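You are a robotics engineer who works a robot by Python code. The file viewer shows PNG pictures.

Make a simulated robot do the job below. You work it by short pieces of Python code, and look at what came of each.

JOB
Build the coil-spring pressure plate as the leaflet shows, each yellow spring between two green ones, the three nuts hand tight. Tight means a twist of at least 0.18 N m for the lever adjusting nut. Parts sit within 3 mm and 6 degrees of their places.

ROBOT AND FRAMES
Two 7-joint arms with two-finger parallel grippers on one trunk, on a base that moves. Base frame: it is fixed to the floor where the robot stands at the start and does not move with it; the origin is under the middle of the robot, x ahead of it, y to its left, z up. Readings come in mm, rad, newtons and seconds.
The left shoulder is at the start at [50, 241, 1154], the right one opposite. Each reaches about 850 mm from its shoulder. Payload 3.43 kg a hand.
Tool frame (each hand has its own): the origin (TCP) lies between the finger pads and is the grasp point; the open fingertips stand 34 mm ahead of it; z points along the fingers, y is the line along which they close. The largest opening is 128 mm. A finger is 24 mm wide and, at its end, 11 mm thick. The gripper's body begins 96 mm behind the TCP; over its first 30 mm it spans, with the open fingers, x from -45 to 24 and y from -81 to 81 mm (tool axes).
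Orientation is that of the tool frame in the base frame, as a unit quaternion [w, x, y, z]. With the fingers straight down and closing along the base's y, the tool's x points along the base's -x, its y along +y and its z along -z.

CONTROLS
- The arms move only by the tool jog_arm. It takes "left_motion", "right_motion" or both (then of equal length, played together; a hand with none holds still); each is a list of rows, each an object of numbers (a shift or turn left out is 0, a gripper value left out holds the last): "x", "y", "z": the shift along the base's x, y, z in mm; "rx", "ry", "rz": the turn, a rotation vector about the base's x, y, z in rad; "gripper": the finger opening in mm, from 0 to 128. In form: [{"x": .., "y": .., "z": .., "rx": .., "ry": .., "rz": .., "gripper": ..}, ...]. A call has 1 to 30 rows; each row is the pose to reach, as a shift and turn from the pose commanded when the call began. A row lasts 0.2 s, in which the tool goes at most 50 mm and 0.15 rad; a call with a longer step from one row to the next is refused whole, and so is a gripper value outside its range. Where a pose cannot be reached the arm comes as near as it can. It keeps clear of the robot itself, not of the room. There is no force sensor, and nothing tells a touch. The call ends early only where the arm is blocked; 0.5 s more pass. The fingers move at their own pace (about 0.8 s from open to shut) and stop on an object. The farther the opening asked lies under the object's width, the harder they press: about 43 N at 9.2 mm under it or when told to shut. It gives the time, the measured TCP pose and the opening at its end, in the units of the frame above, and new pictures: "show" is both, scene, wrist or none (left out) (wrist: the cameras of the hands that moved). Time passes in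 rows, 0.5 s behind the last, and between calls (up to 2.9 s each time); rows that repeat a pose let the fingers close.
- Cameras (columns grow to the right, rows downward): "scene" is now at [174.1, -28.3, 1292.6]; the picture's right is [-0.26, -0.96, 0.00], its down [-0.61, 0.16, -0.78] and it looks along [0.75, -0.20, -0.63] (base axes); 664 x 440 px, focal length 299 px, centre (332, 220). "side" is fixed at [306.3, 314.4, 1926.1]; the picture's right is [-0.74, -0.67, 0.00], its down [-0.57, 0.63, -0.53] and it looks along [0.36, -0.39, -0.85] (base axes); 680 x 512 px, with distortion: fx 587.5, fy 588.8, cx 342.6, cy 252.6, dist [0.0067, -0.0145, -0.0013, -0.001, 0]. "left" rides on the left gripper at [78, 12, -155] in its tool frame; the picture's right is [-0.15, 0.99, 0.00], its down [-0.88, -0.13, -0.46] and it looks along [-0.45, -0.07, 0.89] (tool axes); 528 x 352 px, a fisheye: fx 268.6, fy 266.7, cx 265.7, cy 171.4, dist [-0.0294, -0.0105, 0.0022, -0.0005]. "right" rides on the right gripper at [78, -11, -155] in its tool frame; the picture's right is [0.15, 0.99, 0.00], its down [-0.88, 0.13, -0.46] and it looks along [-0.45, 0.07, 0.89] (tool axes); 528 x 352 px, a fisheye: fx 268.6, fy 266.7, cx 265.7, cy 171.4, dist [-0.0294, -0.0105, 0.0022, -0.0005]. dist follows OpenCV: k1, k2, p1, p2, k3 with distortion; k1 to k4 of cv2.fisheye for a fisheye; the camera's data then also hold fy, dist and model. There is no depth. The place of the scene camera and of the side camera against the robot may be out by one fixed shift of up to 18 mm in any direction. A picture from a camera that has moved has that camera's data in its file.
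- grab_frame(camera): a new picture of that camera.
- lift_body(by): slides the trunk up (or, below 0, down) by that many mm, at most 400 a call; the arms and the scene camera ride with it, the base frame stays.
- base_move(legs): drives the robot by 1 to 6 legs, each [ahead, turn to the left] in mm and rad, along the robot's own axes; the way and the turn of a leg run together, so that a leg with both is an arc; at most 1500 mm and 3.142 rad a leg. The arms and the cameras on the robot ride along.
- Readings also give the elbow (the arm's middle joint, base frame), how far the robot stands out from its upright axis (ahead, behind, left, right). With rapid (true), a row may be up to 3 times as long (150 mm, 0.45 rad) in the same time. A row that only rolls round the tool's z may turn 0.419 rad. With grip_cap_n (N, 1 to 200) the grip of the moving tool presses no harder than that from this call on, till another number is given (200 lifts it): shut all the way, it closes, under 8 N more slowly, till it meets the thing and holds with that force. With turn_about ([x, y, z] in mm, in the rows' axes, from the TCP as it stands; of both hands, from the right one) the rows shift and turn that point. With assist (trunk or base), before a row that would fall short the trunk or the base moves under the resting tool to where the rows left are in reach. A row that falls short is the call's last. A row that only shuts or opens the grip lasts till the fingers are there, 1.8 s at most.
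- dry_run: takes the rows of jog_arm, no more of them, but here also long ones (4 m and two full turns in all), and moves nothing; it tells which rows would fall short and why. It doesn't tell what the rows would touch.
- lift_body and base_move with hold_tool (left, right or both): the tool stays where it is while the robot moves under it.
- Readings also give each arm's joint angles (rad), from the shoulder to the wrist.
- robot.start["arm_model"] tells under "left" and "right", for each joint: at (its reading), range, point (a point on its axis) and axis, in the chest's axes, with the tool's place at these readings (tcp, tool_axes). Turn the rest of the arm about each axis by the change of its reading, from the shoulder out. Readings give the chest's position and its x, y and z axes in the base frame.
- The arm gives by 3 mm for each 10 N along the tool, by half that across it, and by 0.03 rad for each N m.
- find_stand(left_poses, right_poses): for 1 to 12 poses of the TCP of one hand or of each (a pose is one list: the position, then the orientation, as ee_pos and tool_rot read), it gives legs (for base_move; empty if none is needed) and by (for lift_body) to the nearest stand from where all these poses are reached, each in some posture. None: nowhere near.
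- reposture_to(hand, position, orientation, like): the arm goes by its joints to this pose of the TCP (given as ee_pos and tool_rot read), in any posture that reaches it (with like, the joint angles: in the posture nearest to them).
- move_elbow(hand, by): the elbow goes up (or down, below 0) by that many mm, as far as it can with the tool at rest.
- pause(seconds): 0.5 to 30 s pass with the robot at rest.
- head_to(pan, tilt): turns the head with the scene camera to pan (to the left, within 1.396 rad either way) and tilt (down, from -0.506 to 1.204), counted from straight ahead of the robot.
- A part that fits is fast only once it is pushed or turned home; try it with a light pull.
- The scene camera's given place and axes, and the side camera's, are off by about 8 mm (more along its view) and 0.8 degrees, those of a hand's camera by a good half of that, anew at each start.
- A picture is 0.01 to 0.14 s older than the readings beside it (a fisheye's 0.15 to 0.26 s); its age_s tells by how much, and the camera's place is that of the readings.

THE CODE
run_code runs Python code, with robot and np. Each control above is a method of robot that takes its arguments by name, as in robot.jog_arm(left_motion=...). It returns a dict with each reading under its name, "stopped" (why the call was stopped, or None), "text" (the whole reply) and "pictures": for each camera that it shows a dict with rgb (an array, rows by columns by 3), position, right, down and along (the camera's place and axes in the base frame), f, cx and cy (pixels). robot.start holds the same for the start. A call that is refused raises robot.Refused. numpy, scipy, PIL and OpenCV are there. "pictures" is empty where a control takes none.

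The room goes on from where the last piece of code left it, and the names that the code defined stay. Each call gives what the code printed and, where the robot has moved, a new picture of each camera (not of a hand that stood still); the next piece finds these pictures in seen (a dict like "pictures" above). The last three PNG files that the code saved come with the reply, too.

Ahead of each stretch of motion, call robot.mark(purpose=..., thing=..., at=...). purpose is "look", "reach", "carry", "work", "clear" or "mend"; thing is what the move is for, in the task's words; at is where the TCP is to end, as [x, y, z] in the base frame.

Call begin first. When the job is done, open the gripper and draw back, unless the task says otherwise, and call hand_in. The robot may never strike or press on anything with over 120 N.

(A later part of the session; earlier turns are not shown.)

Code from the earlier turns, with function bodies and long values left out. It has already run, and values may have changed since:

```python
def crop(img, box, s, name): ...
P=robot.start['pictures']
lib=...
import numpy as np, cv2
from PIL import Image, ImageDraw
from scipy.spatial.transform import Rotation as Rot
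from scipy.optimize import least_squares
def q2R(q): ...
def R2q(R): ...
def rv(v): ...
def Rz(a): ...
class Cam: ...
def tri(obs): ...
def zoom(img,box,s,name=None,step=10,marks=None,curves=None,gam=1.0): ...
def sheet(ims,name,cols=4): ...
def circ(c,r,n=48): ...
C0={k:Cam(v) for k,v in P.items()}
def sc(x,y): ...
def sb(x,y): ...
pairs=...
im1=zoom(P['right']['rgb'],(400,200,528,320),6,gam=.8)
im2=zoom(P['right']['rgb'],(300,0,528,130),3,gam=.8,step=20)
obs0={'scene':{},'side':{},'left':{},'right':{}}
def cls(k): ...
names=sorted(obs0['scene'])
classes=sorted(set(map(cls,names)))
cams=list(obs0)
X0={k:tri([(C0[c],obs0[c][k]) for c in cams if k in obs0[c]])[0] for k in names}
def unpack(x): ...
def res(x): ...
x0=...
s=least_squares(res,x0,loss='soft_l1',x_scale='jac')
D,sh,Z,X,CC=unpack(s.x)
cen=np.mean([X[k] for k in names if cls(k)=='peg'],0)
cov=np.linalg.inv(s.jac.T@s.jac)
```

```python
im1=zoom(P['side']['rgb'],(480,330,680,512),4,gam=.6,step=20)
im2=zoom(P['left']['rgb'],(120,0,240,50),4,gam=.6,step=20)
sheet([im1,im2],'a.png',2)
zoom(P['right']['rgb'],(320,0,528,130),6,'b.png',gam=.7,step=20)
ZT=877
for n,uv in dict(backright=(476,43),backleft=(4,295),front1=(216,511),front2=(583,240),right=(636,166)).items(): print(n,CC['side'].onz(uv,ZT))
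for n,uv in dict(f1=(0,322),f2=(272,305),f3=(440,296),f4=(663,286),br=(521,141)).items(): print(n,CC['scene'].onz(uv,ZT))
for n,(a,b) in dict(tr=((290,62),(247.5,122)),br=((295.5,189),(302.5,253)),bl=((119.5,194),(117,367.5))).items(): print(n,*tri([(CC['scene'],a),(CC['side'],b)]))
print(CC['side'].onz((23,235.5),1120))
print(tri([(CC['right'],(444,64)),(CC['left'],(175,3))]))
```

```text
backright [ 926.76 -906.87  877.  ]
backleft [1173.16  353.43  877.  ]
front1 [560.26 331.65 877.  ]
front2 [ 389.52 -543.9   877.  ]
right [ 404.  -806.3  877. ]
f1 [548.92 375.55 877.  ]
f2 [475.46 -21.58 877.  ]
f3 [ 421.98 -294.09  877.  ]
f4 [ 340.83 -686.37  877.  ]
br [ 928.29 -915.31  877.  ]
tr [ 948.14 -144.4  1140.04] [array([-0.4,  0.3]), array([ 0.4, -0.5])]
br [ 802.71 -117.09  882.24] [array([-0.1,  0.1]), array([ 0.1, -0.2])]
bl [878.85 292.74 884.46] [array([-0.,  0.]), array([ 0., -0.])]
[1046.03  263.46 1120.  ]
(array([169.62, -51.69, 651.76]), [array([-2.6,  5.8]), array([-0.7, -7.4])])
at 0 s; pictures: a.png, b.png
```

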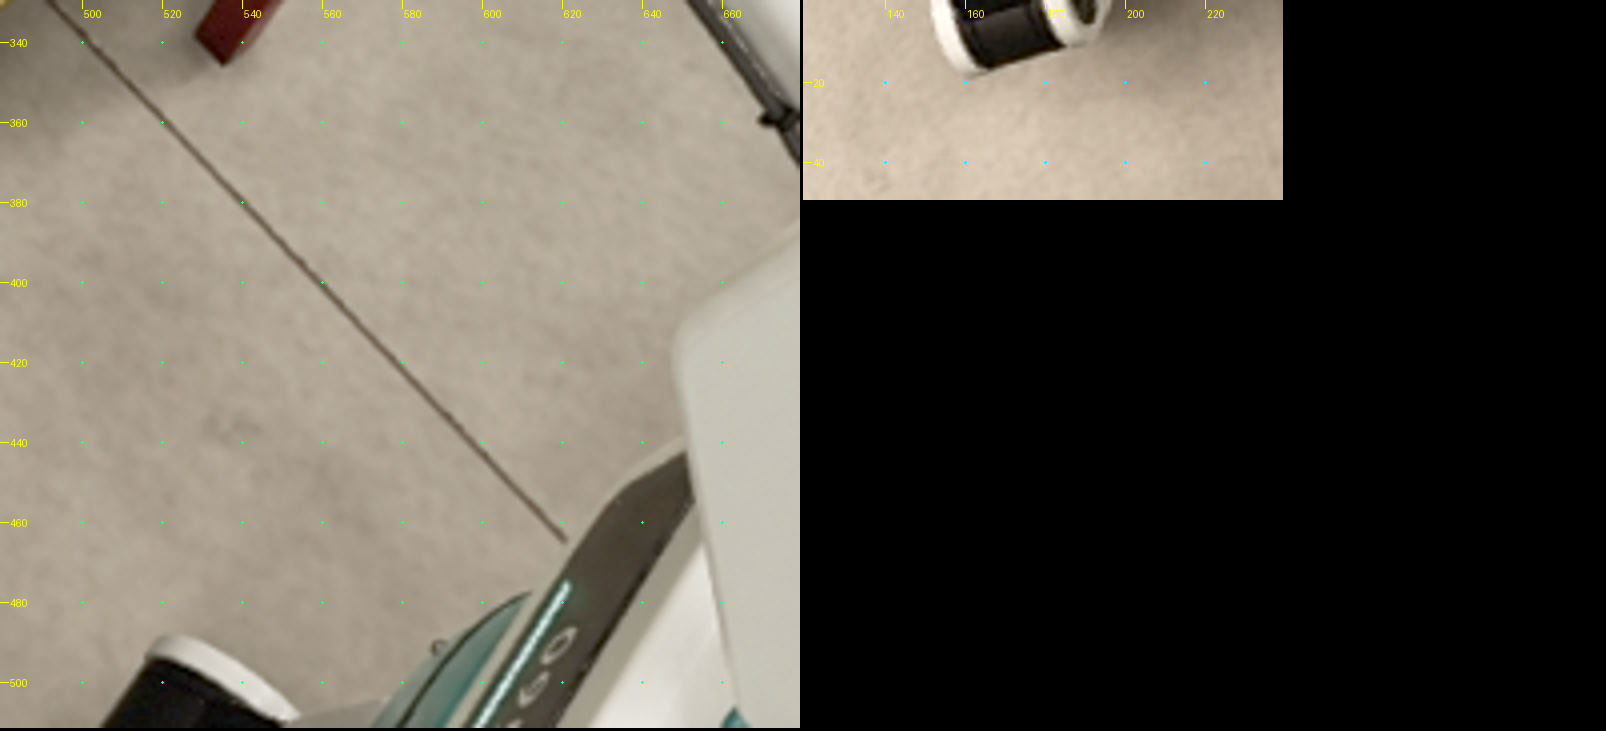

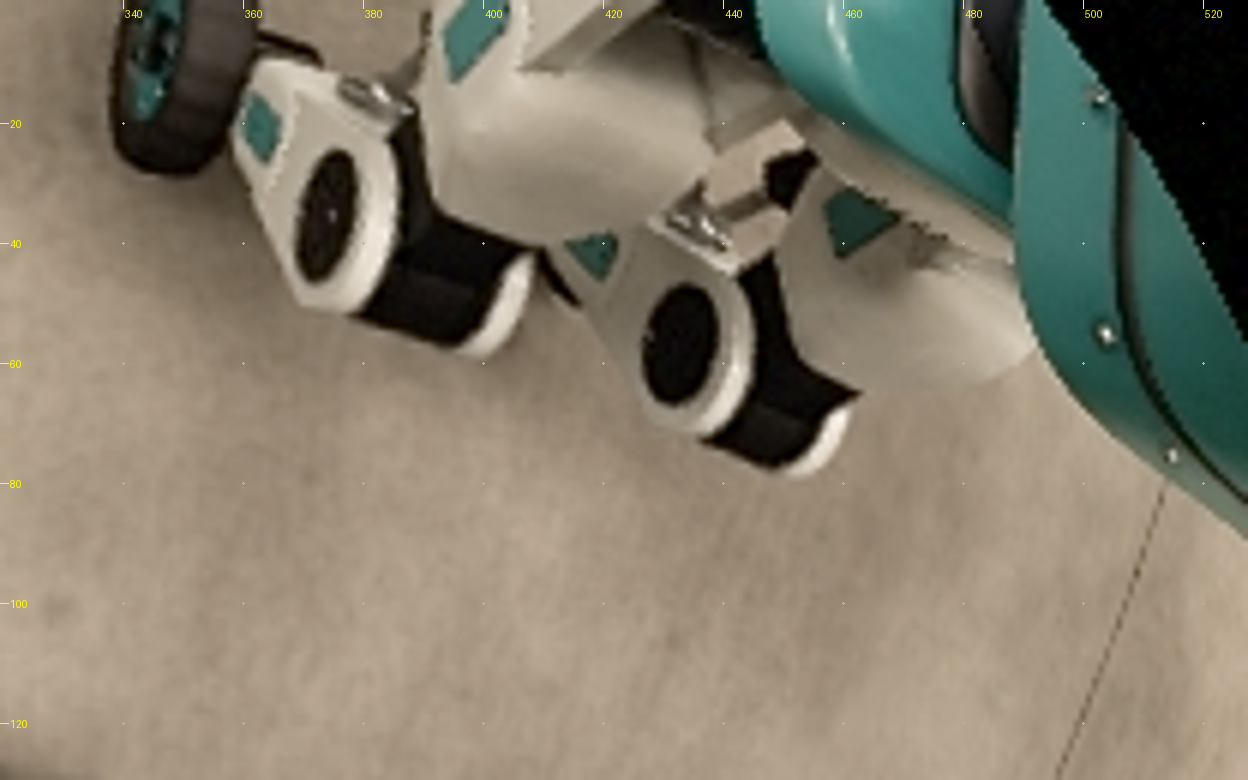

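```python
for z in (800,877,1000,1150,1250): print(z,CC['side'].onz((590,492),z),CC['side'].onz((620,468),z),CC['right'].onz((487,45),z),CC['right'].onz((450,25),z))
R0=np.diag([-1.,1,-1])
def orient(yaw,tilt=0):
    # yaw: heading of the hand (deg); tilt: fingers lean ahead (deg), about the closing axis
    return Rz(np.radians(yaw))@rv([0,-np.radians(tilt),0])@R0
print(orient(0,30))
def row(dp,dR,g=None):
    v=Rot.from_matrix(dR).as_rotvec(); r=dict(x=float(dp[0]),y=float(dp[1]),z=float(dp[2]),rx=float(v[0]),ry=float(v[1]),rz=float(v[2]))
    if g is not None: r['gripper']=float(g)
    return r
S=robot.start
p0=np.array(S['right_ee_pos'])
for p in [(350,-100,920),(280,-100,920),(240,-100,920),(240,-240,920),(640,-240,920),(670,-240,920)]:
    r=robot.dry_run(right_motion=[row(np.array(p)+[0,0,80]-p0,np.eye(3)),row(np.array(p)-p0,np.eye(3))])
    print(p,r['text'])
print(r.keys())
```

```text
800 [ 108.37 -138.98  800.  ] [  88.79 -212.7   800.  ] [ 67.55 -26.73 800.  ] [  73.44 -160.27  800.  ]
877 [ 122.06 -108.34  877.  ] [ 103.83 -176.97  877.  ] [  92.85 -105.93  877.  ] [  97.82 -218.68  877.  ]
1000 [ 143.92  -59.38 1000.  ] [ 127.85 -119.91 1000.  ] [ 133.26 -232.44 1000.  ] [ 136.77 -311.99 1000.  ]
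1150 [ 170.59    0.32 1150.  ] [ 157.14  -50.31 1150.  ] [ 182.55 -386.72 1150.  ] [ 184.28 -425.79 1150.  ]
1250 [ 188.36   40.12 1250.  ] [ 176.67   -3.91 1250.  ] [ 215.41 -489.58 1250.  ] [ 215.94 -501.65 1250.  ]
[[-0.87  0.    0.5 ]
 [ 0.    1.    0.  ]
 [-0.5   0.   -0.87]]
(350, -100, 920) right hand would fall short: row 1, 2 (row 1: the arm would meet the robot's body; short by 249.0 mm and 0.0 rad; another posture of the arm reaches the last pose; with assist the robot looks for a place from which the rows are in reach)
(280, -100, 920) right hand would fall short: row 1, 2 (row 1: the arm would meet the robot's body; short by 271.0 mm and 0.0 rad; another posture of the arm reaches the last pose; with assist the robot looks for a place from which the rows are in reach)
(240, -100, 920) right hand would fall short: row 1, 2 (row 1: the arm would meet the robot's body; short by 292.0 mm and 0.0 rad; the last pose is in reach with the trunk moved by 50.0 mm; with assist the robot looks for a place from which the rows are in reach)
(240, -240, 920) right hand would fall short: row 1, 2 (row 1: the arm would meet the robot's body; short by 138.0 mm and 0.0 rad; the last pose is in reach with the trunk moved by -150.0 mm; with assist the robot looks for a place from which the rows are in reach)
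(640, -240, 920) every row is in reach
(670, -240, 920) right hand would fall short: row 1, 2 (row 1: joint 7 at its end (1 is at the shoulder); short by 22.0 mm and 0.0 rad; no clear posture reaches the last pose from here; it does with the base 100.0 mm ahead and 0.0 to the left; it does with the tool turned by [0.0, -0.262, 0.0] rad about the base axes; with assist the robot looks for a place from which the rows are in reach)
dict_keys(['stopped', 'text', 'right hand would fall short', 'pictures'])
at 0 s; pictures: scene, side
```

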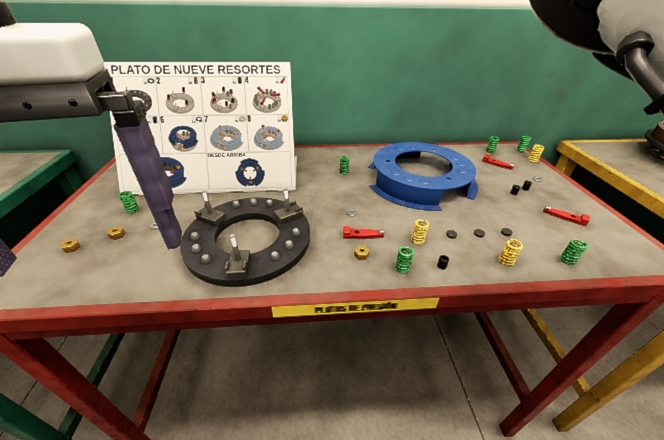

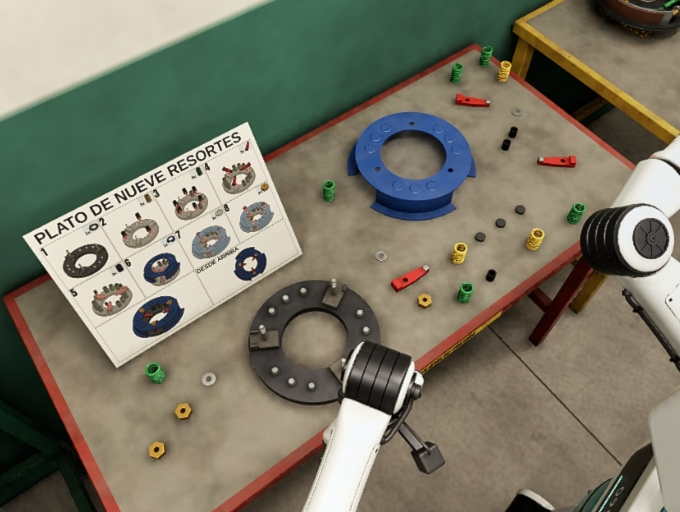

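```python
AM=robot.start['arm_model']
def fk(h,q,full=False):
    m=AM[h]; R=np.eye(3); t=np.zeros(3); pts=[];axs=[]
    for i in range(7):
        a=np.array(m['axis'][i]); a=a/np.linalg.norm(a); p=np.array(m['point'][i]); pts.append(R@p+t); axs.append(R@a)
        Ri=rv(a*(q[i]-m['at'][i])); t=t+R@(p-Ri@p); R=R@Ri
    T=np.array(m['tool_axes']).T; U,_,V=np.linalg.svd(T)
    out=(R@np.array(m['tcp'])+t,R@U@V)
    return out+(np.array(pts),np.array(axs)) if full else out
def ik(h,p,R,q0,w=.3):
    rg=np.array(AM[h]['range']); q0=np.clip(q0,rg[:,0]+.03,rg[:,1]-.03)
    def f(q):
        a,b=fk(h,q); return np.r_[a-p,200*Rot.from_matrix(b@R.T).as_rotvec(),w*(q-q0)]
    s=least_squares(f,q0,bounds=(rg[:,0]+.02,rg[:,1]-.02),max_nfev=60)
    return s.x,np.linalg.norm(s.fun[:6])
# lever directions
for n,(a,b) in dict(lev1=((110,520),(285,532)),lev2=((1303,462),(1116,413)),lev3=((808,156),(933,200))).items():
    A=CC['scene'].onz(sc(*a),893);B=CC['scene'].onz(sc(*b),892); print(n,A,B,np.degrees(np.arctan2(*(B-A)[1::-1])),np.linalg.norm(B-A))
for n,(a,b) in dict(lev1=((346,992),(463,931)),lev2=((1051,497),(925,495)),lev3=((599,246),(712,265))).items():
    A=CC['side'].onz(sb(*a),893);B=CC['side'].onz(sb(*b),892); print(n,A,B,np.degrees(np.arctan2(*(B-A)[1::-1])),np.linalg.norm(B-A))
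def table(st):
    x,y,hd=st; Rb=Rz(np.radians(hd)); 
    L=np.array([x,y,0])+Rb@[50,241,0]; Rr=np.array([x,y,0])+Rb@[50,-241,0]
    print('stand',st,'edge gap',469-(.978*x-.21*y))
    for k in ['Y1','Y2','Y3','G','G2','G3','G4','G5','G6','lev1','lev2','lev3','K1','K2','K3','washA','washB','washC','nut1','nut2','nut3','A0','A1','A2','B0','B1','B2','C1','S0','S1','S2']:
        rel=Rb.T@(X[k]-[x,y,0]); print('%s rel(%d,%d) L%d R%d;'%(k,rel[0],rel[1],np.linalg.norm((X[k]-L)[:2]),np.linalg.norm((X[k]-Rr)[:2])),end=' ')
    print()
for st in [(209,-219,-12),(225,-200,0),(240,-190,-5)]: table(st)
m=AM['left']; pp=np.array(m['point']); print(np.linalg.norm(pp[3]-pp[1]),np.linalg.norm(pp[5]-pp[3]))
q=np.array(m['at']); 
for q4 in (.035,.1,.2,.3,.5): q[3]=q4; a,b,pts,ax=fk('left',q,True); print(q4,np.linalg.norm(pts[5]-pts[1]))
```

```text
lev1 [ 611.41 -189.62  893.  ] [ 587.55 -256.72  892.  ] -109.57240013567421 71.21836683889572
lev2 [ 519.5  -708.31  893.  ] [ 571.35 -659.6   892.  ] 43.20666210064186 71.14756143810003
lev3 [ 832.02 -694.89  893.  ] [ 768.16 -729.33  892.  ] -151.66287721435359 72.55972581378498
lev1 [ 611.52 -189.    893.  ] [ 590.64 -256.79  892.  ] -107.1247453369269 70.94215465362015
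lev2 [ 520.59 -710.04  893.  ] [ 574.85 -663.5   892.  ] 40.627496641596984 71.48983386035745
lev3 [ 831.94 -698.56  893.  ] [ 771.53 -733.23  892.  ] -150.1475638415631 69.6659051277881
stand (209, -219, -12) edge gap 218.608
Y1 rel(364,-31) L416 R378; Y2 rel(299,-182) L491 R255; Y3 rel(706,-484) L978 R700; G rel(289,19) L325 R354; G2 rel(294,-300) L594 R251; G3 rel(650,93) L618 R687; G4 rel(490,586) L559 R937; G5 rel(770,-380) L951 R734; G6 rel(774,-484) L1025 R764; lev1 rel(385,91) L366 R472; lev2 rel(419,-399) L739 R402; lev3 rel(693,-352) L875 R653; K1 rel(293,-55) L383 R305; K2 rel(530,-325) L742 R487; K3 rel(549,-367) L787 R514; washA rel(461,93) L437 R530; washB rel(597,-430) L866 R579; washC rel(434,514) L471 R847; nut1 rel(326,89) L315 R431; nut2 rel(405,578) L489 R893; nut3 rel(371,645) L517 R943; A0 rel(310,250) L260 R556; A1 rel(337,226) L288 R549; A2 rel(372,215) L323 R559; B0 rel(475,277) L426 R670; B1 rel(481,313) L437 R702; B2 rel(473,350) L437 R727; C1 rel(334,395) L323 R697; S0 rel(294,310) L254 R603; S1 rel(432,233) L383 R609; S2 rel(429,392) L408 R738; 
stand (225, -200, 0) edge gap 206.95000000000005
Y1 rel(334,-125) L463 R306; Y2 rel(238,-259) L535 R189; Y3 rel(574,-640) L1025 R658; G rel(271,-59) L373 R286; G2 rel(209,-374) L635 R208; G3 rel(639,-62) L663 R616; G4 rel(585,452) L576 R876; G5 rel(658,-551) L999 R683; G6 rel(640,-654) L1072 R720; lev1 rel(379,-9) L414 R403; lev2 rel(311,-497) L782 R365; lev3 rel(589,-507) L922 R601; K1 rel(259,-134) L429 R234; K2 rel(434,-447) L789 R436; K3 rel(444,-492) L833 R468; washA rel(455,-23) L483 R460; washB rel(478,-564) L912 R537; washC rel(515,393) L489 R787; nut1 rel(322,0) L363 R364; nut2 rel(500,462) L502 R835; nut3 rel(481,535) L522 R888; A0 rel(339,161) L300 R496; A1 rel(361,132) L329 R486; A2 rel(393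,114) L366 R494; B0 rel(506,153) L464 R603; B1 rel(520,187) L473 R636; B2 rel(519,225) L470 R662; C1 rel(393,298) L348 R639; S0 rel(336,223) L287 R545; S1 rel(456,119) L423 R542; S2 rel(485,275) L437 R675; 
stand (240, -190, -5) edge gap 194.38
Y1 rel(329,-107) L446 R310; Y2 rel(246,-249) L528 R196; Y3 rel(613,-598) L1011 R667; G rel(261,-47) L357 R286; G2 rel(227,-366) L632 R217; G3 rel(628,-17) L633 R620; G4 rel(530,490) L541 R875; G5 rel(690,-503) L981 R692; G6 rel(680,-607) L1057 R729; lev1 rel(365,12) L389 R404; lev2 rel(339,-479) L776 R374; lev3 rel(617,-465) L906 R610; K1 rel(255,-122) L417 R237; K2 rel(458,-419) L776 R445; K3 rel(471,-463) L821 R476; washA rel(441,5) L456 R462; washB rel(512,-531) L900 R546; washC rel(465,425) L454 R785; nut1 rel(307,17) L340 R364; nut2 rel(444,493) L468 R833; nut3 rel(419,564) L490 R885; A0 rel(309,179) L267 R494; A1 rel(334,152) L297 R485; A2 rel(368,136) L334 R493; B0 rel(477,185) L430 R603; B1 rel(487,221) L438 R636; B2 rel(484,258) L434 R661; C1 rel(351,320) L312 R637; S0 rel(302,240) L252 R543; S1 rel(429,147) L391 R543; S2 rel(445,305) L401 R674; 
310.69261336568655 300.634312745568
0.035 610.6230284669901
0.1 611.2535189398272
0.2 610.9632243066153
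0.3 609.1462544382797
0.5 600.9542775934683
at 0 s; pictures: none, as the robot has not moved
```

```python
def test(st,h,p,yaw,tilt=0,hov=90):
    x,y,hd=st; Rb=Rz(np.radians(hd)); rel=Rb.T@(np.array(p,float)-[x,y,0]); yw=yaw-hd
    if h=='right': rel[1]*=-1; yw=-yw
    pL=np.array(S['left_ee_pos']); rows=[]
    mid=np.array([430,250,1080.])
    for f in (.5,1): rows.append(row((mid-pL)*f,orient(yw*f,tilt*f)@R0.T))
    rows+= [row(rel+[0,0,hov]-pL,orient(yw,tilt)@R0.T),row(rel-pL,orient(yw,tilt)@R0.T)]
    return rel.round(),robot.dry_run(left_motion=rows)['text']
st=(212,-205,-6)
def at(k,z): return [X[k][0],X[k][1],z]
for h,k,z,yw,tl in [('right','Y2',930,-135,0),('right','Y2',930,-90,0),('right','G2',930,-135,0),('right','G2',930,-180,0),('right','G6',925,-213,-45),('right','G5',925,-205,-35),('right','Y3',925,-214,-28),('right','lev3',914,-151,-18),('right','washB',912,-180,0),
   ('right','S0',1000,-190,0),('right','S1',1000,-70,0),('right','B0',945,-120,-35),('right','C2',945,-160,-45),('right','A1',950,-41,0),('right','A1',950,-221,0),
   ('left','G',930,90,0),('left','G',930,180,0),('left','K1',915,90,0),('left','K1',915,150,0),('left','Y1',930,120,0),('left','G3',930,155,-18),('left','G4',930,160,0),('left','nut3',915,180,0),('left','S0',1000,180,0),('left','S0',1000,0,0),('left','C2',950,220,0),('left','lev1',914,71,0)]:
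    print(h,k,yw,tl,*test(st,h,at(k,z),yw,tl))
```

```text
right Y2 -135 0 [277. 227. 930.] every row is in reach
right Y2 -90 0 [277. 227. 930.] every row is in reach
right G2 -135 0 [260. 344. 930.] every row is in reach
right G2 -180 0 [260. 344. 930.] every row is in reach
right G6 -213 -45 [718. 577. 925.] left hand would fall short: row 2, 3, 4 (row 2: joint 6, 7 at its end (1 is at the shoulder); short by 24.0 mm and 1.588 rad; another posture of the arm reaches the last pose; with assist the robot looks for a place from which the rows are in reach)
right G5 -205 -35 [725. 473. 925.] left hand would fall short: row 2, 3, 4 (row 2: joint 6, 7 at its end (1 is at the shoulder); short by 26.0 mm and 1.763 rad; another posture of the arm reaches the last pose; with assist the robot looks for a place from which the rows are in reach)
right Y3 -214 -28 [651. 570. 925.] left hand would fall short: row 2, 3, 4 (row 2: joint 6, 7 at its end (1 is at the shoulder); short by 25.0 mm and 1.641 rad; another posture of the arm reaches the last pose; with assist the robot looks for a place from which the rows are in reach)
right lev3 -151 -18 [651. 437. 914.] every row is in reach
right washB -180 0 [548. 505. 912.] every row is in reach
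right S0 -190 0 [ 324. -263. 1000.] left hand would fall short: row 2, 3, 4 (row 2: joint 6, 7 at its end (1 is at the shoulder); short by 30.0 mm and 2.147 rad; no clear posture reaches the last pose from here; it does with the tool turned by [-0.524, -0.035, 0.0] rad about the base axes; with assist the robot looks for a place from which the rows are in reach)
right S1 -70 0 [ 453. -173. 1000.] left hand would fall short: row 3, 4 (row 3: the arm would meet the robot's body; short by 48.0 mm and 0.0 rad; no clear posture reaches the last pose from here; it does with the tool turned by [-0.122, -0.227, 0.0] rad about the base axes; with assist the robot looks for a place from which the rows are in reach)
right B0 -120 -35 [ 500. -212.  945.] every row is in reach
right C2 -160 -45 [ 343. -323.  945.] left hand would fall short: row 3, 4 (row 3: the arm would meet the robot's body; short by 109.0 mm and 0.0 rad; no clear posture reaches the last pose from here; it does with the tool turned by [-0.332, 0.157, -0.367] rad about the base axes; with assist the robot looks for a place from which the rows are in reach)
right A1 -41 0 [ 358. -176.  950.] left hand would fall short: row 3, 4 (row 3: the arm would meet the other arm; short by 19.0 mm and 0.0 rad; no clear posture reaches the last pose from here; it does with the tool turned by [-0.209, -0.157, 0.0] rad about the base axes; with assist the robot looks for a place from which the rows are in reach)
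right A1 -221 0 [ 358. -176.  950.] left hand would fall short: row 2, 3, 4 (row 2: joint 6, 7 at its end (1 is at the shoulder); short by 25.0 mm and 1.623 rad; no clear posture reaches the last pose from here; it does with the tool turned by [-0.052, -0.262, 0.0] rad about the base axes; with assist the robot looks for a place from which the rows are in reach)
left G 90 0 [289. -25. 930.] every row is in reach
left G 180 0 [289. -25. 930.] left hand would fall short: row 2, 3, 4 (row 2: joint 6, 7 at its end (1 is at the shoulder); short by 30.0 mm and 2.112 rad; another posture of the arm reaches the last pose; with assist the robot looks for a place from which the rows are in reach)
left K1 90 0 [ 284. -101.  915.] every row is in reach
left K1 150 0 [ 284. -101.  915.] every row is in reach
left Y1 120 0 [358. -84. 930.] every row is in reach
left G3 155 -18 [655.  11. 930.] every row is in reach
left G4 160 0 [548. 518. 930.] every row is in reach
left nut3 180 0 [436. 589. 915.] left hand would fall short: row 2, 3, 4 (row 2: joint 6, 7 at its end (1 is at the shoulder); short by 30.0 mm and 2.112 rad; another posture of the arm reaches the last pose; with assist the robot looks for a place from which the rows are in reach)
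left S0 180 0 [ 324.  263. 1000.] left hand would fall short: row 2, 3, 4 (row 2: joint 6, 7 at its end (1 is at the shoulder); short by 30.0 mm and 2.112 rad; another posture of the arm reaches the last pose; with assist the robot looks for a place from which the rows are in reach)
left S0 0 0 [ 324.  263. 1000.] every row is in reach
left C2 220 0 [343. 323. 950.] left hand would fall short: row 2, 3, 4 (row 2: joint 6, 7 at its end (1 is at the shoulder); short by 22.0 mm and 1.431 rad; another posture of the arm reaches the last pose; with assist the robot looks for a place from which the rows are in reach)
left lev1 71 0 [391.  37. 914.] every row is in reach
at 0 s; pictures: scene, side
```

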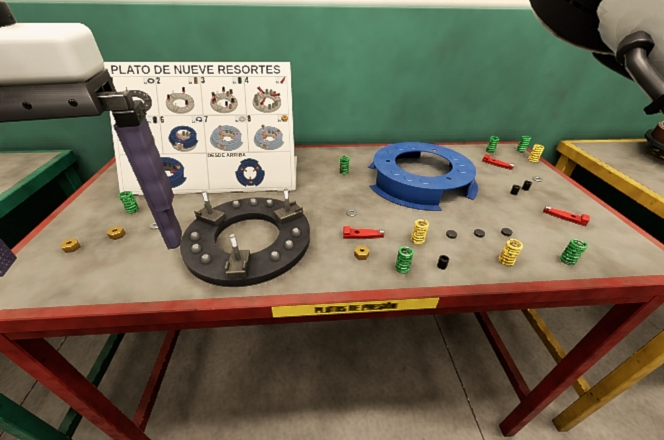

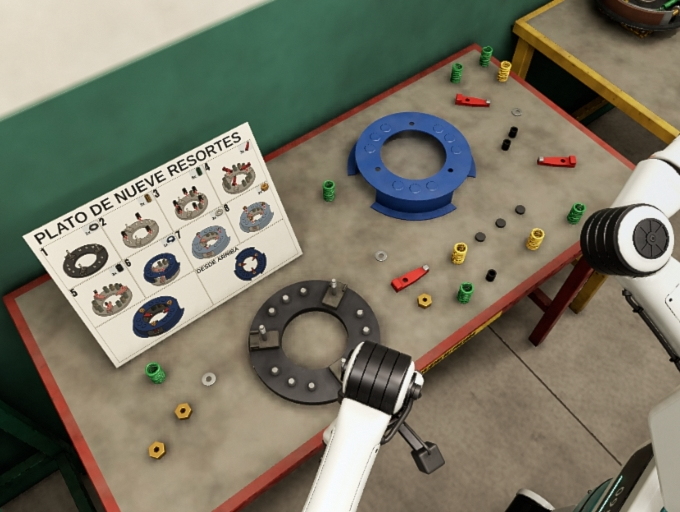

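```python
import time
def test2(rel,yw,tilt=0,hov=70):
    pL=np.array(S['left_ee_pos']); rows=[]; rel=np.array(rel,float)
    mid=np.array([430,250,1080.])
    for f in (1/3,2/3,1): rows.append(row((mid-pL)*f,orient(yw*f,tilt*f)@R0.T))
    rows+= [row(rel+[0,0,hov]-pL,orient(yw,tilt)@R0.T),row(rel-pL,orient(yw,tilt)@R0.T)]
    return robot.dry_run(left_motion=rows)['text']
t0=time.time()
import re
for x in (220,280,340,400,460,520,580):
    t=test2([x,-300,930],100); t2=test2([x,-120,930],100)
    print(x,t[:150],'|',t2[:130])
print(time.time()-t0)
```

```text
220 left hand would fall short: row 4, 5 (row 4: the arm would meet the other arm; short by 156.0 mm and 0.0 rad; no clear posture reaches the last pose f | left hand would fall short: row 4, 5 (row 4: the arm would meet the robot's body; short by 18.0 mm and 0.0 rad; another posture of
280 left hand would fall short: row 4, 5 (row 4: the arm would meet the robot's body; short by 148.0 mm and 0.0 rad; no clear posture reaches the last pos | every row is in reach
340 left hand would fall short: row 4, 5 (row 4: the arm would meet the robot's body; short by 142.0 mm and 0.0 rad; no clear posture reaches the last pos | every row is in reach
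400 left hand would fall short: row 4, 5 (row 4: the arm would meet the robot's body; short by 148.0 mm and 0.0 rad; no clear posture reaches the last pos | every row is in reach
460 left hand would fall short: row 4, 5 (row 4: the arm would meet the robot's body; short by 162.0 mm and 0.0 rad; no clear posture reaches the last pos | every row is in reach
520 left hand would fall short: row 4, 5 (row 4: the arm would meet the robot's body; short by 184.0 mm and 0.0 rad; no clear posture reaches the last pos | left hand would fall short: row 4, 5 (row 4: the arm would meet the robot's body; short by 15.0 mm and 0.0 rad; no clear posture r
580 left hand would fall short: row 4, 5 (row 4: the arm would meet the robot's body; short by 215.0 mm and 0.0 rad; no clear posture reaches the last pos | left hand would fall short: row 4, 5 (row 4: the arm would meet the robot's body; short by 61.0 mm and 0.0 rad; no clear posture r
10.887012243270874
at 0 s; pictures: scene, side
```

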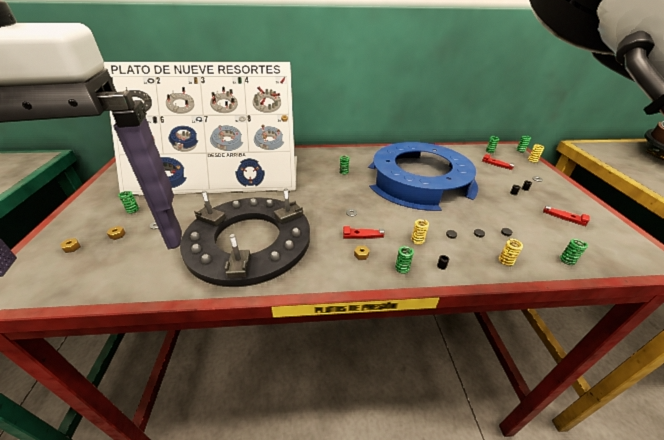

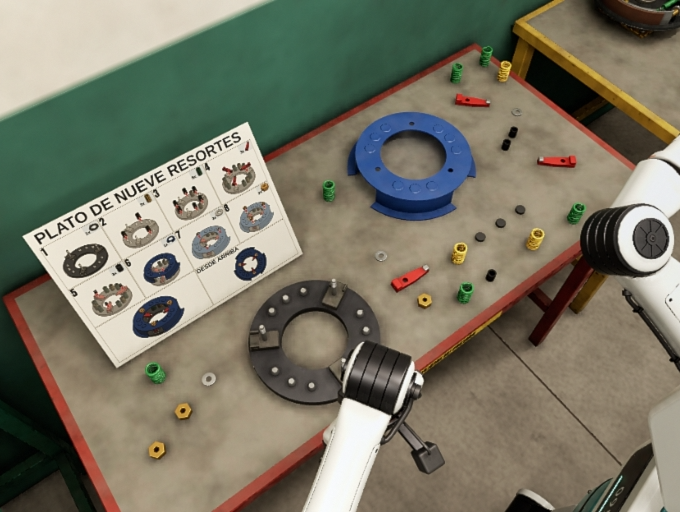

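```python
LOG=[]; PICS=[]
ST=dict(robot.start)
def upd(r):
    global ST
    for k,v in r.items():
        if k not in('pictures',): ST[k]=v
    LOG.append({k:v for k,v in r.items() if k!='pictures'})
    return r
def pose(h): return np.array(ST[h+'_ee_pos'],float),q2R(ST[h+'_tool_rot'])
def brief():
    for h in('left','right'): print(h,np.array(ST[h+'_ee_pos']),ST[h+'_tool_rot'],'w',ST[h+'_width'],'q',ST[h+'_joint angles'],'elb',ST[h+'_elbow'])
    print('t',ST['clock'],'base',ST['robot x, y, heading'],'chest',ST['chest position'],'stopped',ST['stopped'])
robot.mark(purpose='reach',thing='the parts on the table',at=[636,-72,1122])
a=np.arctan2(-185,212)
r=upd(robot.base_move(legs=[[0,float(a)],[281.4,0],[0,float(-a-np.radians(2))]]))
brief()
robot.mark(purpose='look',thing='pressure plate and leaflet',at=list(ST['left_ee_pos']))
r=upd(robot.head_to(pan=0.35,tilt=0.8))
brief(); print(r['text'])
```

```text
left [ 636.5  -68.1 1122.4] [0.0, 0.019, 1.0, 0.0] w 127.9 q [1.895, 0.541, -1.333, 1.67, -1.234, 1.932, -1.915] elb [532.1, 189.9, 1243.5]
right [ 495.8 -716.6 1137.2] [0.0, 0.02, 1.0, 0.0] w 128.2 q [2.091, -0.101, 1.37, 1.663, 1.023, 1.747, 1.477] elb [514.8, -421.7, 1311.6]
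t 5.9 base [209.8, -180.6, -0.04] chest [208.6, -180.2, 1153.9] stopped None
left [ 636.4  -68.1 1122.4] [0.0, 0.019, 1.0, 0.0] w 127.9 q [1.895, 0.541, -1.333, 1.67, -1.234, 1.932, -1.915] elb [532.1, 189.9, 1243.5]
right [ 496.1 -716.5 1137.1] [0.0, 0.019, 1.0, 0.0] w 128.2 q [2.091, -0.101, 1.37, 1.663, 1.023, 1.747, 1.477] elb [514.8, -421.7, 1311.6]
t 7.3 base [209.8, -180.7, -0.039] chest [208.5, -180.3, 1153.9] stopped None
clock: 7.3
left_ee_pos: [636.4, -68.1, 1122.4]
left_tool_rot: [0.0, 0.019, 1.0, 0.0]
left_width: 127.9
left_joint angles: [1.895, 0.541, -1.333, 1.67, -1.234, 1.932, -1.915]
left_elbow: [532.1, 189.9, 1243.5]
right_ee_pos: [496.1, -716.5, 1137.1]
right_tool_rot: [0.0, 0.019, 1.0, 0.0]
right_width: 128.2
right_joint angles: [2.091, -0.101, 1.37, 1.663, 1.023, 1.747, 1.477]
right_elbow: [514.8, -421.7, 1311.6]
trunk travel left (down, up): [-325.0, 76.0]
robot x, y, heading: [209.8, -180.7, -0.039]
stands out: [467.0, 280.0, 450.0, 604.0]
chest position: [208.5, -180.3, 1153.9]
chest axes: [[0.9992, -0.0391, 0.0], [0.0391, 0.9992, 0.0], [0.0, 0.0, 1.0]]
head pan, tilt: [0.351, 0.799]
at 7 s; pictures: scene, right, left, side
```

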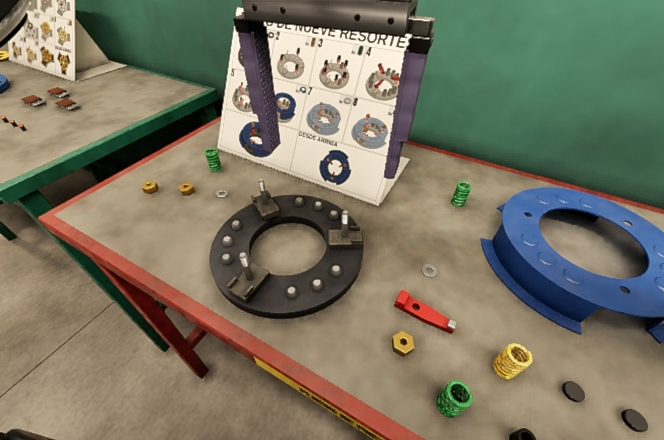

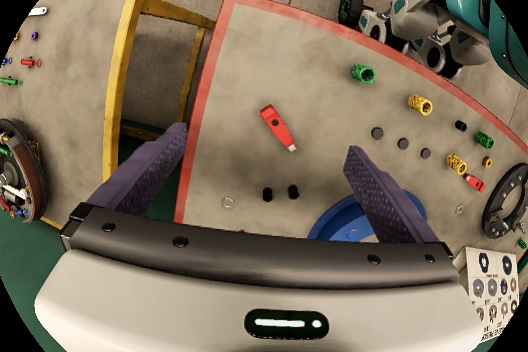

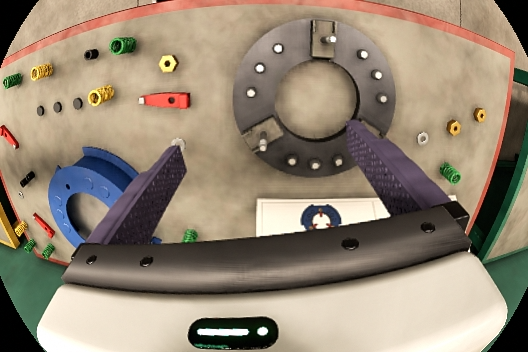

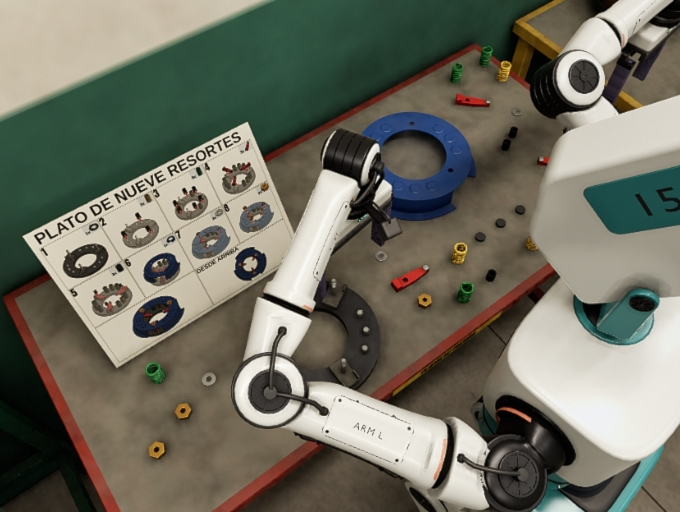

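```python
def keep(tag,pics=None,which=None):
    pics=pics or seen
    for c,p in pics.items():
        if which and c not in which: continue
        e=dict(tag=tag,cam=c,p=p,obs={})
        if c in('left','right'): e['tcp'],e['R']=pose(c); e['w']=ST[c+'_width']; e['q']=list(ST[c+'_joint angles'])
        e['base']=list(ST['robot x, y, heading'])
        IM[tag+'_'+c]=e
IM={}
_ST=ST; ST=dict(robot.start); keep('s',P); ST=_ST
for c in obs0: IM['s_'+c]['obs']=dict(obs0[c])
keep('a')
for k in('s_left','a_left','s_right','a_right'):
    e=IM[k]; c=Cam(e['p']); print(k,(c.pos-e['tcp'])@e['R'],(e['R'].T@c.R).T.round(4).tolist())
zoom(seen['left']['rgb'],(225,10,405,185),7,'a.png',gam=.8)
zoom(seen['scene']['rgb'],(200,165,375,325),7,'b.png',gam=.7)
zoom(seen['scene']['rgb'],(210,20,430,210),6,'c.png',step=0)
```

```text
s_left [  75.3   11.1 -155. ] [[-0.1462, 0.9893, 0.0006], [-0.8807, -0.1299, -0.4555], [-0.4505, -0.0671, 0.8902]]
a_left [  78.78   11.12 -154.2 ] [[-0.146, 0.9893, -0.0011], [-0.8802, -0.1304, -0.4564], [-0.4516, -0.0656, 0.8898]]
s_right [  78.61  -11.5  -154.74] [[0.1484, 0.9889, 0.0004], [-0.8795, 0.1322, -0.4572], [-0.4522, 0.0675, 0.8893]]
a_right [  77.19  -12.34 -157.2 ] [[0.1458, 0.9893, 0.0013], [-0.8803, 0.1303, -0.4562], [-0.4515, 0.0654, 0.8899]]
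at 7 s; pictures: a.png, b.png, c.png
```

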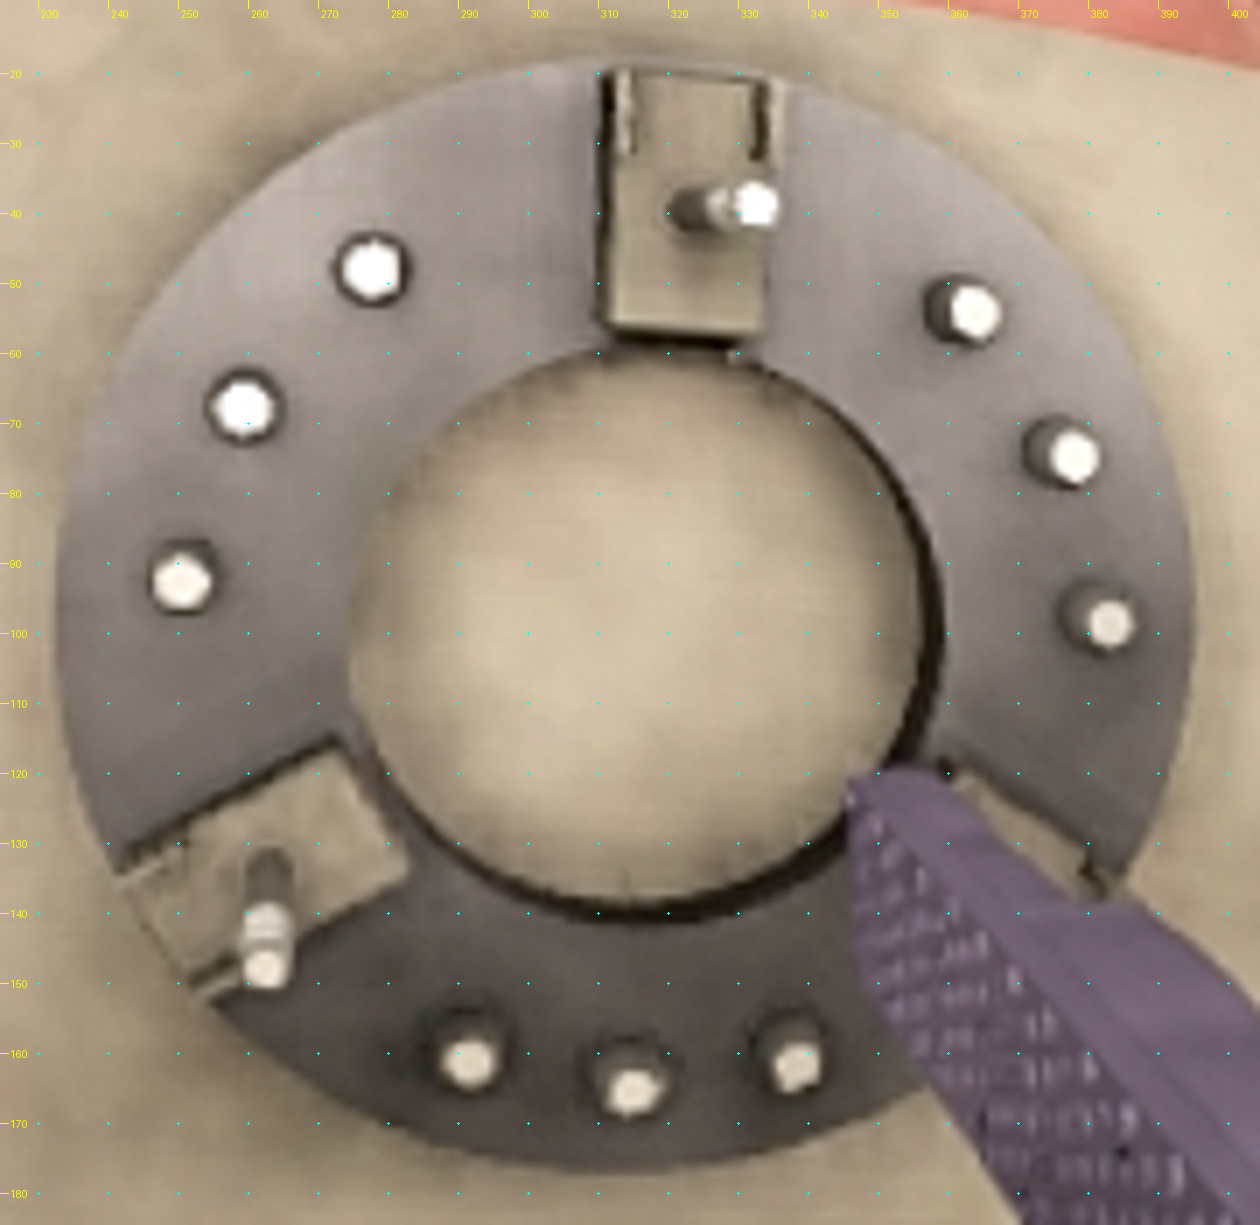

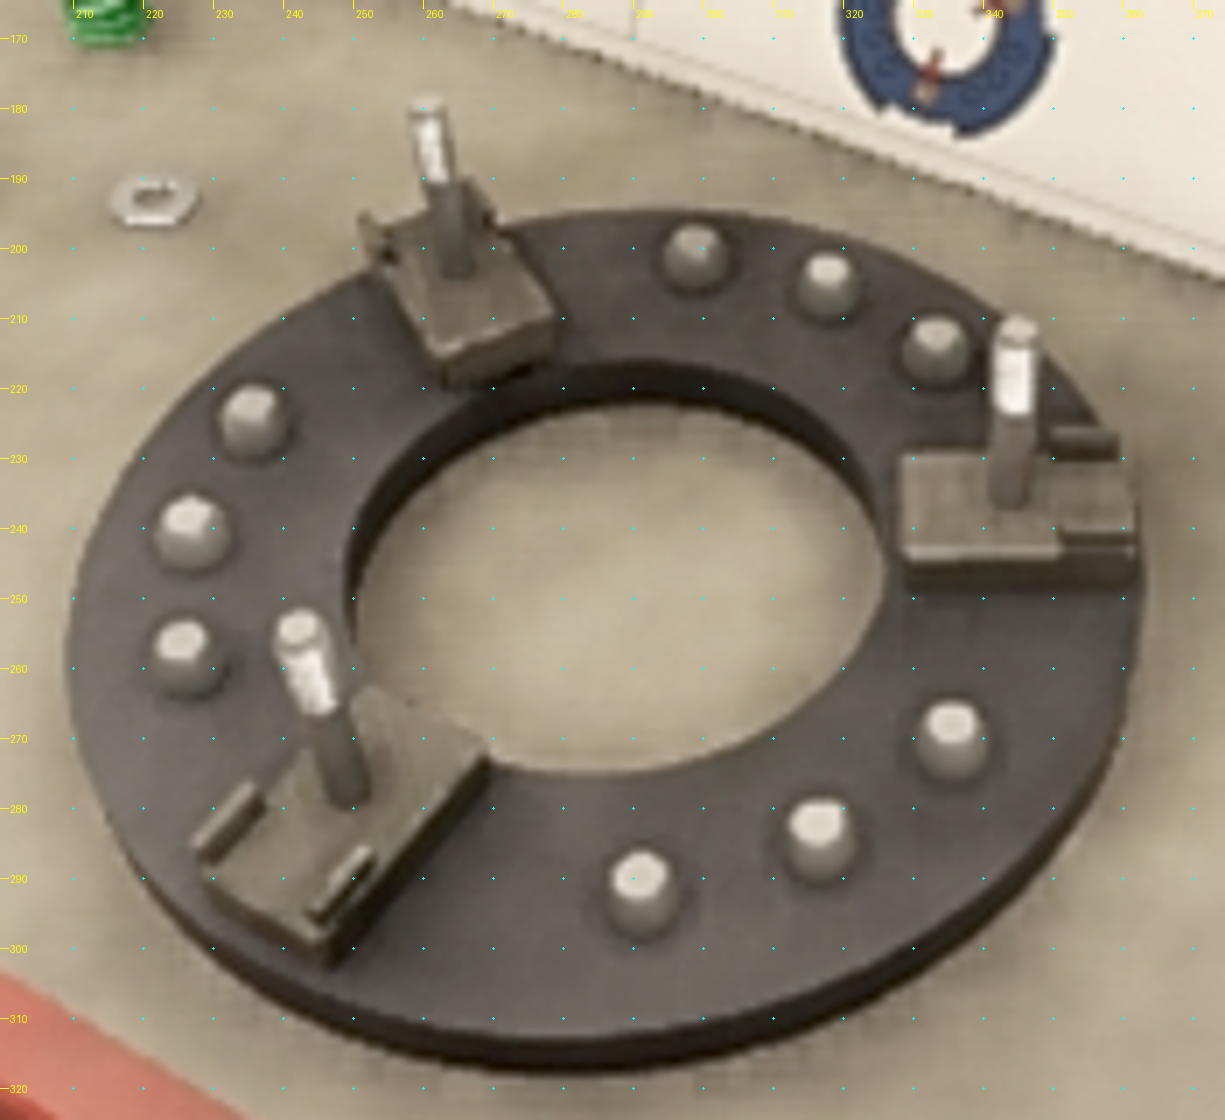

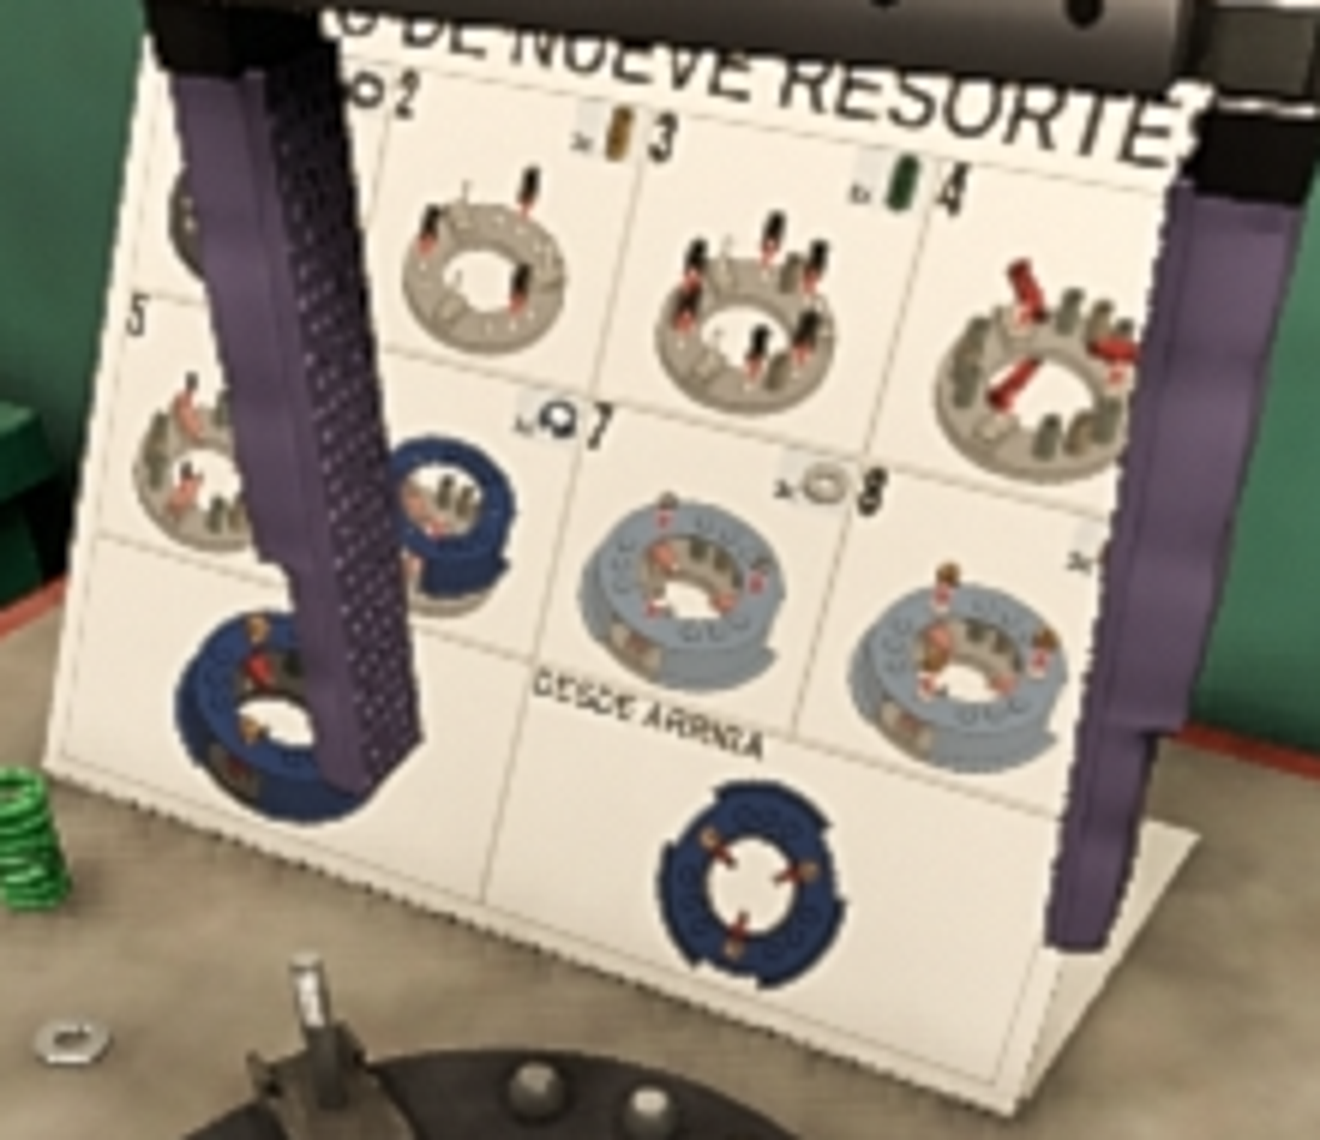

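```python
zoom(seen['scene']['rgb'],(380,255,660,440),5,'a.png',gam=.8)
im1=zoom(seen['left']['rgb'],(0,30,200,160),6,gam=.8)
im2=zoom(seen['left']['rgb'],(405,100,500,195),6,gam=.8)
im3=zoom(seen['scene']['rgb'],(135,140,235,205),6,gam=.8)
S_=Image.new('RGB',(1200,1360)); S_.paste(im1,(0,0)); S_.paste(im2,(0,785)); S_.paste(im3,(580,785)); S_.save('b.png')
zoom(seen['right']['rgb'],(210,55,500,220),5,'c.png',gam=.8)
```

```text
at 7 s; pictures: a.png, b.png, c.png
```

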